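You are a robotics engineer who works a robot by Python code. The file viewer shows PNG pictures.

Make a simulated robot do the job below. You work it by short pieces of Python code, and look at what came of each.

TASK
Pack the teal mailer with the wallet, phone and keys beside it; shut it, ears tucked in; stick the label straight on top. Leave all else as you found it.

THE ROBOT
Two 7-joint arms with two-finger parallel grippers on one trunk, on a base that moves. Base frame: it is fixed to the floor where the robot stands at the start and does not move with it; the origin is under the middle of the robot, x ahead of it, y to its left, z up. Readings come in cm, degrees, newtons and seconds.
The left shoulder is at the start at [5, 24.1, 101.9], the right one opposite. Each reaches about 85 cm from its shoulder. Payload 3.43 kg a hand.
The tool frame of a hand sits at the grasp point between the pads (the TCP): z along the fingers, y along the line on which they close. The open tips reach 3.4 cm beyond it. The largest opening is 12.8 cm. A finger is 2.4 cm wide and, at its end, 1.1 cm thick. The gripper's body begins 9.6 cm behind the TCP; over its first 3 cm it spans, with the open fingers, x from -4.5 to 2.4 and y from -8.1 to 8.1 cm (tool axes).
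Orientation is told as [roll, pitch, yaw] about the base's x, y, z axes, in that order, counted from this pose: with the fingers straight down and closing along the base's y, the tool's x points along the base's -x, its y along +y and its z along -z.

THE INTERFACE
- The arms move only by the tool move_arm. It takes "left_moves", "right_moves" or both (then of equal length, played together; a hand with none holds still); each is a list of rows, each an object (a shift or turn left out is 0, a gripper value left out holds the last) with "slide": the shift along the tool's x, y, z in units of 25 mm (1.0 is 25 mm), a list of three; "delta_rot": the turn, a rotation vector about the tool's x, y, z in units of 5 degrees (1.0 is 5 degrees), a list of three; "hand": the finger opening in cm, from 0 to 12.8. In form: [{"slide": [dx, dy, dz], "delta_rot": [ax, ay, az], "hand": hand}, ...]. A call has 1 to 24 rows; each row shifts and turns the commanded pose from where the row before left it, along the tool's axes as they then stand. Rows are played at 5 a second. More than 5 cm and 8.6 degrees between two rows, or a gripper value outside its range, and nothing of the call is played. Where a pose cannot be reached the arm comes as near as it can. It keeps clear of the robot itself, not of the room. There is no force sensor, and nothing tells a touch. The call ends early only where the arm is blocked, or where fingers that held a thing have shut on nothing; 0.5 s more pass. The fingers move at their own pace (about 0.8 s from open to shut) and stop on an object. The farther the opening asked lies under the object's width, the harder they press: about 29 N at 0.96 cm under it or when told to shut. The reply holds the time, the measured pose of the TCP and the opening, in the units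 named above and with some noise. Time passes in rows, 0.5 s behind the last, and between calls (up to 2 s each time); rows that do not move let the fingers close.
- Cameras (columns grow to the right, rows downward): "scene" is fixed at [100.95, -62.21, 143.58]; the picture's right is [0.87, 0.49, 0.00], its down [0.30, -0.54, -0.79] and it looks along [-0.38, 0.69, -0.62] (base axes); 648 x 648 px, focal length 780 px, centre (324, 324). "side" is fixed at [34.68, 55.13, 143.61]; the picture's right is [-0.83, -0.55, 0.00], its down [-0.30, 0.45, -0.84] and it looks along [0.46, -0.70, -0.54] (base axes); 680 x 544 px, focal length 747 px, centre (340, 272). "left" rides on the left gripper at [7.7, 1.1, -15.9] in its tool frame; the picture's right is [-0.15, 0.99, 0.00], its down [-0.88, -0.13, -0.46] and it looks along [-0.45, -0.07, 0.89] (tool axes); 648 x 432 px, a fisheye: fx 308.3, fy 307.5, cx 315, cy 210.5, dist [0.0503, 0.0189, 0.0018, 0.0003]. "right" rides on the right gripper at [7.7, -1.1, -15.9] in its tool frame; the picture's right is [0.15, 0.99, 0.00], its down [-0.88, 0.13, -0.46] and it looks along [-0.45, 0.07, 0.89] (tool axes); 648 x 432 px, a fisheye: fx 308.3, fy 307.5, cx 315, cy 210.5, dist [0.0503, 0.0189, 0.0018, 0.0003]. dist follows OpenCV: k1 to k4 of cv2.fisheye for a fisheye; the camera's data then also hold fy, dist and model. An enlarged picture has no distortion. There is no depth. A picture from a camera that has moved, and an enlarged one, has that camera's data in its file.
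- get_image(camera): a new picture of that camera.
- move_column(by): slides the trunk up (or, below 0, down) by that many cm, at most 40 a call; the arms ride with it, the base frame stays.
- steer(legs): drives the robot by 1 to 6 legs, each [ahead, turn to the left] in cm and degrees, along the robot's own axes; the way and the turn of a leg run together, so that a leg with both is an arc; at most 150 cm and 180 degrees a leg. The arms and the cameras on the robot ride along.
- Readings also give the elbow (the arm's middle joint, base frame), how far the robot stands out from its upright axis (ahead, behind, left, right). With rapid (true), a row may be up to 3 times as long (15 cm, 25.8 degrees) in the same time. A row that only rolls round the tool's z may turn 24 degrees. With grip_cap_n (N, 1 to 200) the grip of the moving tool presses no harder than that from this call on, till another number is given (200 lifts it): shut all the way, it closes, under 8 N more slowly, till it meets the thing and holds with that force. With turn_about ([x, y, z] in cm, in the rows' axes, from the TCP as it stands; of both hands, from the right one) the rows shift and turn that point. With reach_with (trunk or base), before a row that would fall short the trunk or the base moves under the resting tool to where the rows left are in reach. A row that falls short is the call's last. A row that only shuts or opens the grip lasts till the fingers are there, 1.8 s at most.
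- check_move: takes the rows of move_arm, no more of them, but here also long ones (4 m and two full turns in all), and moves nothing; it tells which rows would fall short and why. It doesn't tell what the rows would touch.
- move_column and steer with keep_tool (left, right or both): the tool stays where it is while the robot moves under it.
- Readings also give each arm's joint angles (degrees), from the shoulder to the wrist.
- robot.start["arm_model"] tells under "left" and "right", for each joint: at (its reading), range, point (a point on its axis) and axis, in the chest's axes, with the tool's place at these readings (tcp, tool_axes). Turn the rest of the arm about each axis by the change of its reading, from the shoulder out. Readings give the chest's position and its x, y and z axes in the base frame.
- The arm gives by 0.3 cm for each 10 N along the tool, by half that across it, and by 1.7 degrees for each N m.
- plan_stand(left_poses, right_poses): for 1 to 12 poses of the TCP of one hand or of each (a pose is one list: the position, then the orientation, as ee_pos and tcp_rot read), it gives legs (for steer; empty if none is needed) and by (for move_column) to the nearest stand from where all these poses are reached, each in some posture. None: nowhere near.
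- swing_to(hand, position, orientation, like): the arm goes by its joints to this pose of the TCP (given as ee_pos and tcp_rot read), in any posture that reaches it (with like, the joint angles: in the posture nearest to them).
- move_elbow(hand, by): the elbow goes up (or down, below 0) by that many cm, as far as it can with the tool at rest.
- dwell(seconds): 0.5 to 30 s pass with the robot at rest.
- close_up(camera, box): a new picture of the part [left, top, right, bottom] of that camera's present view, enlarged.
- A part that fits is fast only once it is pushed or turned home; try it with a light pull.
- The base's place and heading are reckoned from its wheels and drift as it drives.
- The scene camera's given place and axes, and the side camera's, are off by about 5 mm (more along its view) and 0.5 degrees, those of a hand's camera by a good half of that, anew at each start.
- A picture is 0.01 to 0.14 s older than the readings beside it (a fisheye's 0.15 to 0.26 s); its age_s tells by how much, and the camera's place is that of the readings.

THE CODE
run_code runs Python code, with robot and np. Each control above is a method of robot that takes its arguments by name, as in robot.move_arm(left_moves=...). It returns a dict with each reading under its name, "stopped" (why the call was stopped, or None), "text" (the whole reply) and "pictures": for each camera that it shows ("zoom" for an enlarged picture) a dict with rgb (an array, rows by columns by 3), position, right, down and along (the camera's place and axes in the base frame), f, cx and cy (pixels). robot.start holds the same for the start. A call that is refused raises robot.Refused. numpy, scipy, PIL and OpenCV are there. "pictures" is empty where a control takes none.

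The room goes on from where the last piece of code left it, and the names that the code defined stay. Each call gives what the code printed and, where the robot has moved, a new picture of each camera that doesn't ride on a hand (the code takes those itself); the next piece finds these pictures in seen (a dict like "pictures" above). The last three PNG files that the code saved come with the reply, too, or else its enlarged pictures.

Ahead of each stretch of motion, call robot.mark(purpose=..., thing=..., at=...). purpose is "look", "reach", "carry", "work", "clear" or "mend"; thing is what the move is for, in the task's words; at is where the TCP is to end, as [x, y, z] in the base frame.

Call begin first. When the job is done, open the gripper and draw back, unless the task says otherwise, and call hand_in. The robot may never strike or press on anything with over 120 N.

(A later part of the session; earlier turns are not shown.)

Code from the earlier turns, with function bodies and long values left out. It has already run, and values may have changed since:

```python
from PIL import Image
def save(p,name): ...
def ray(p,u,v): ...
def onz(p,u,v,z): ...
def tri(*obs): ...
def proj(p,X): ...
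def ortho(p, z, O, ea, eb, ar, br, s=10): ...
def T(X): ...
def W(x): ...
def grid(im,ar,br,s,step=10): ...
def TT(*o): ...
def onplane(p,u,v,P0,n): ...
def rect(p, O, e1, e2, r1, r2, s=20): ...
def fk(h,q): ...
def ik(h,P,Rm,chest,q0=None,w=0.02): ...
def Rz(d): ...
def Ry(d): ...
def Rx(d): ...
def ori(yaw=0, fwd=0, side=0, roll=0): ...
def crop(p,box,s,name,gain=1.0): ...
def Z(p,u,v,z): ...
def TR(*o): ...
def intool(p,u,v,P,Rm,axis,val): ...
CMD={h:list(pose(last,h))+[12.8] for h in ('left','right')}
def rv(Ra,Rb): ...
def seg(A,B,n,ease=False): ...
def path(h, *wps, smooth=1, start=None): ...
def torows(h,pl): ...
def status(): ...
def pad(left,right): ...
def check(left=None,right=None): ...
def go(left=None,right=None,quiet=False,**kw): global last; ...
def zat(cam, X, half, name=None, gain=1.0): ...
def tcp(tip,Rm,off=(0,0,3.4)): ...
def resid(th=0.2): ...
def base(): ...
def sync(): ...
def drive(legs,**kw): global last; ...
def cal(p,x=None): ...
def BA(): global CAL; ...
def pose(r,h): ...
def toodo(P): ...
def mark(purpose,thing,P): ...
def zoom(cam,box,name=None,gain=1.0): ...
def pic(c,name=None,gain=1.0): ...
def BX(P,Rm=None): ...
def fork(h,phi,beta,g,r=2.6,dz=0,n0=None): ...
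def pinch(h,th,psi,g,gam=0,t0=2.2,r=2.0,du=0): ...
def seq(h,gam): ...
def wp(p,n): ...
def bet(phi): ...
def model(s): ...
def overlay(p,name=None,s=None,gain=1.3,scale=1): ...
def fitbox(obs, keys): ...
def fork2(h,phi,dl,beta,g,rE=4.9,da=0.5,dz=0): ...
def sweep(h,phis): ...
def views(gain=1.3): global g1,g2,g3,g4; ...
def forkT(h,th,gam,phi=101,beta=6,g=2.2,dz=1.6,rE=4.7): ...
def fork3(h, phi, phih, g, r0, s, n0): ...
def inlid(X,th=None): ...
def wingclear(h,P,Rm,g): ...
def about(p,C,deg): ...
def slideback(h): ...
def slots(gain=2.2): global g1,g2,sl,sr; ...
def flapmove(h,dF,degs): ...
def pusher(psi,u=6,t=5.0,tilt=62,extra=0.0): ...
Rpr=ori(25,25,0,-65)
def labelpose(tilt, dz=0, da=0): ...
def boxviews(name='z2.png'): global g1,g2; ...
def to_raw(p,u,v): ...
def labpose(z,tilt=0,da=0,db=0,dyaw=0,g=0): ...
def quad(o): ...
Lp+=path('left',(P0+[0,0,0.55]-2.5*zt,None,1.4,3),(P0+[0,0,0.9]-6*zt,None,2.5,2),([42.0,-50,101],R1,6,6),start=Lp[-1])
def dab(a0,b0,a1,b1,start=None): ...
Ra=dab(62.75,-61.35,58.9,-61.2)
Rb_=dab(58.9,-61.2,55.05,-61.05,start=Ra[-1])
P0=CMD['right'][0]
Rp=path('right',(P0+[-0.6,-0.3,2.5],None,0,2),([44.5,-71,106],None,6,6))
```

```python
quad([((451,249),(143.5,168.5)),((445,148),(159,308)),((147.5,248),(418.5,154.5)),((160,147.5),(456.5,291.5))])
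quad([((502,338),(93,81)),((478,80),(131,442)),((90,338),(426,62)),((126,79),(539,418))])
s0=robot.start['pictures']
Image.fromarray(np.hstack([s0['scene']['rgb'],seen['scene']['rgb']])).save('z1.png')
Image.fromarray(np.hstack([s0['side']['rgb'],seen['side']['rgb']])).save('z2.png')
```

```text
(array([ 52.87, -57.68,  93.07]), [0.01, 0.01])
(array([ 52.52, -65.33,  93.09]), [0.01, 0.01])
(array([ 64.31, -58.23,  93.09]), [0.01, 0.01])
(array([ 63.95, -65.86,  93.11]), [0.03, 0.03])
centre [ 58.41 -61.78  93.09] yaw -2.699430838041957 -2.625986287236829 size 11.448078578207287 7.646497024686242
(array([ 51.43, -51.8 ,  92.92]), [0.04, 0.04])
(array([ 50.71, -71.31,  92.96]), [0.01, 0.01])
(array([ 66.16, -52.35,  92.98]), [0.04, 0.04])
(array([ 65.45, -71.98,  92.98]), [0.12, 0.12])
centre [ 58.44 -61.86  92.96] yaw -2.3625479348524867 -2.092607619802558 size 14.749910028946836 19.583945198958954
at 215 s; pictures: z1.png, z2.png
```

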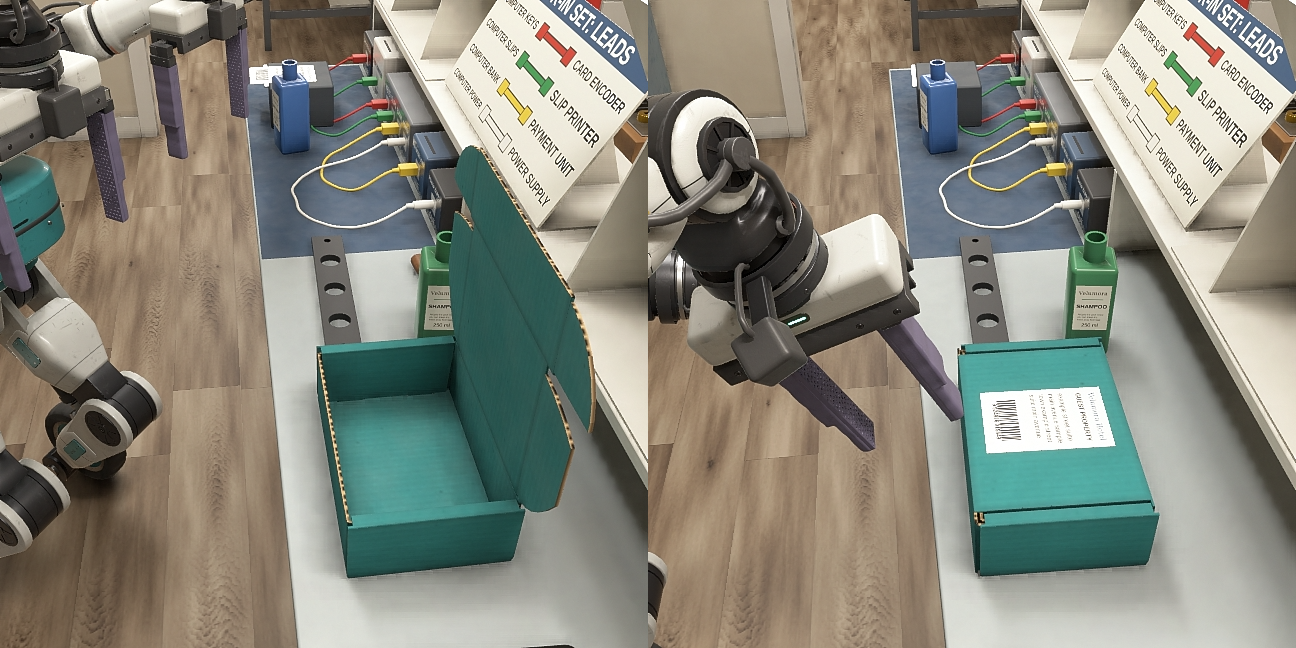

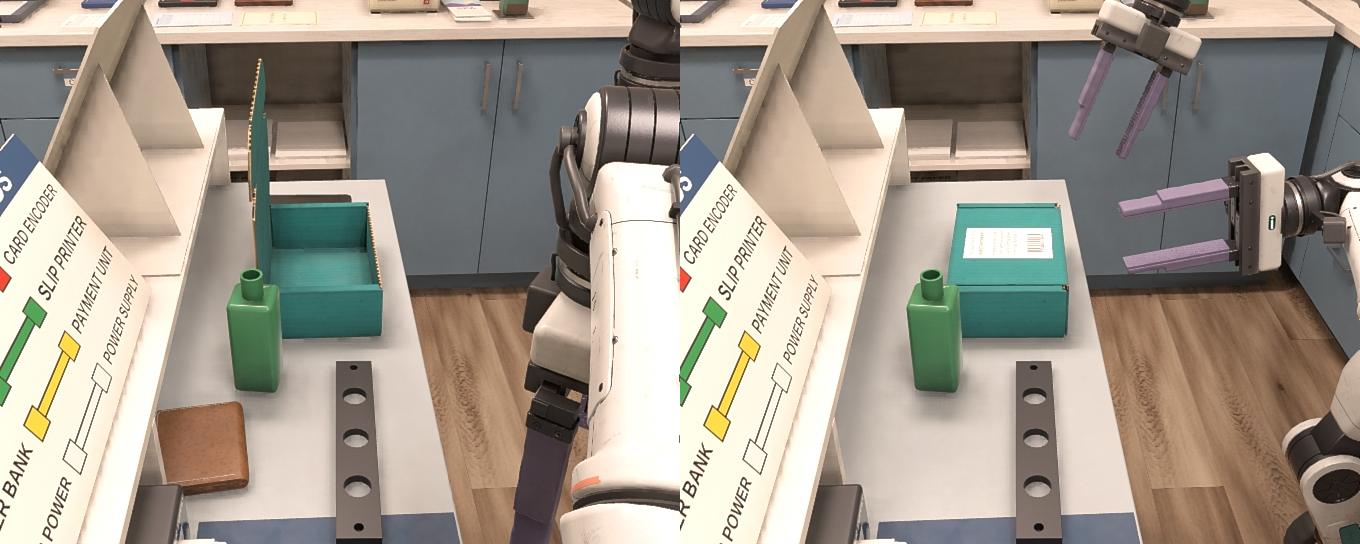

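Request:
hand_in()

```text
Handed in.
```

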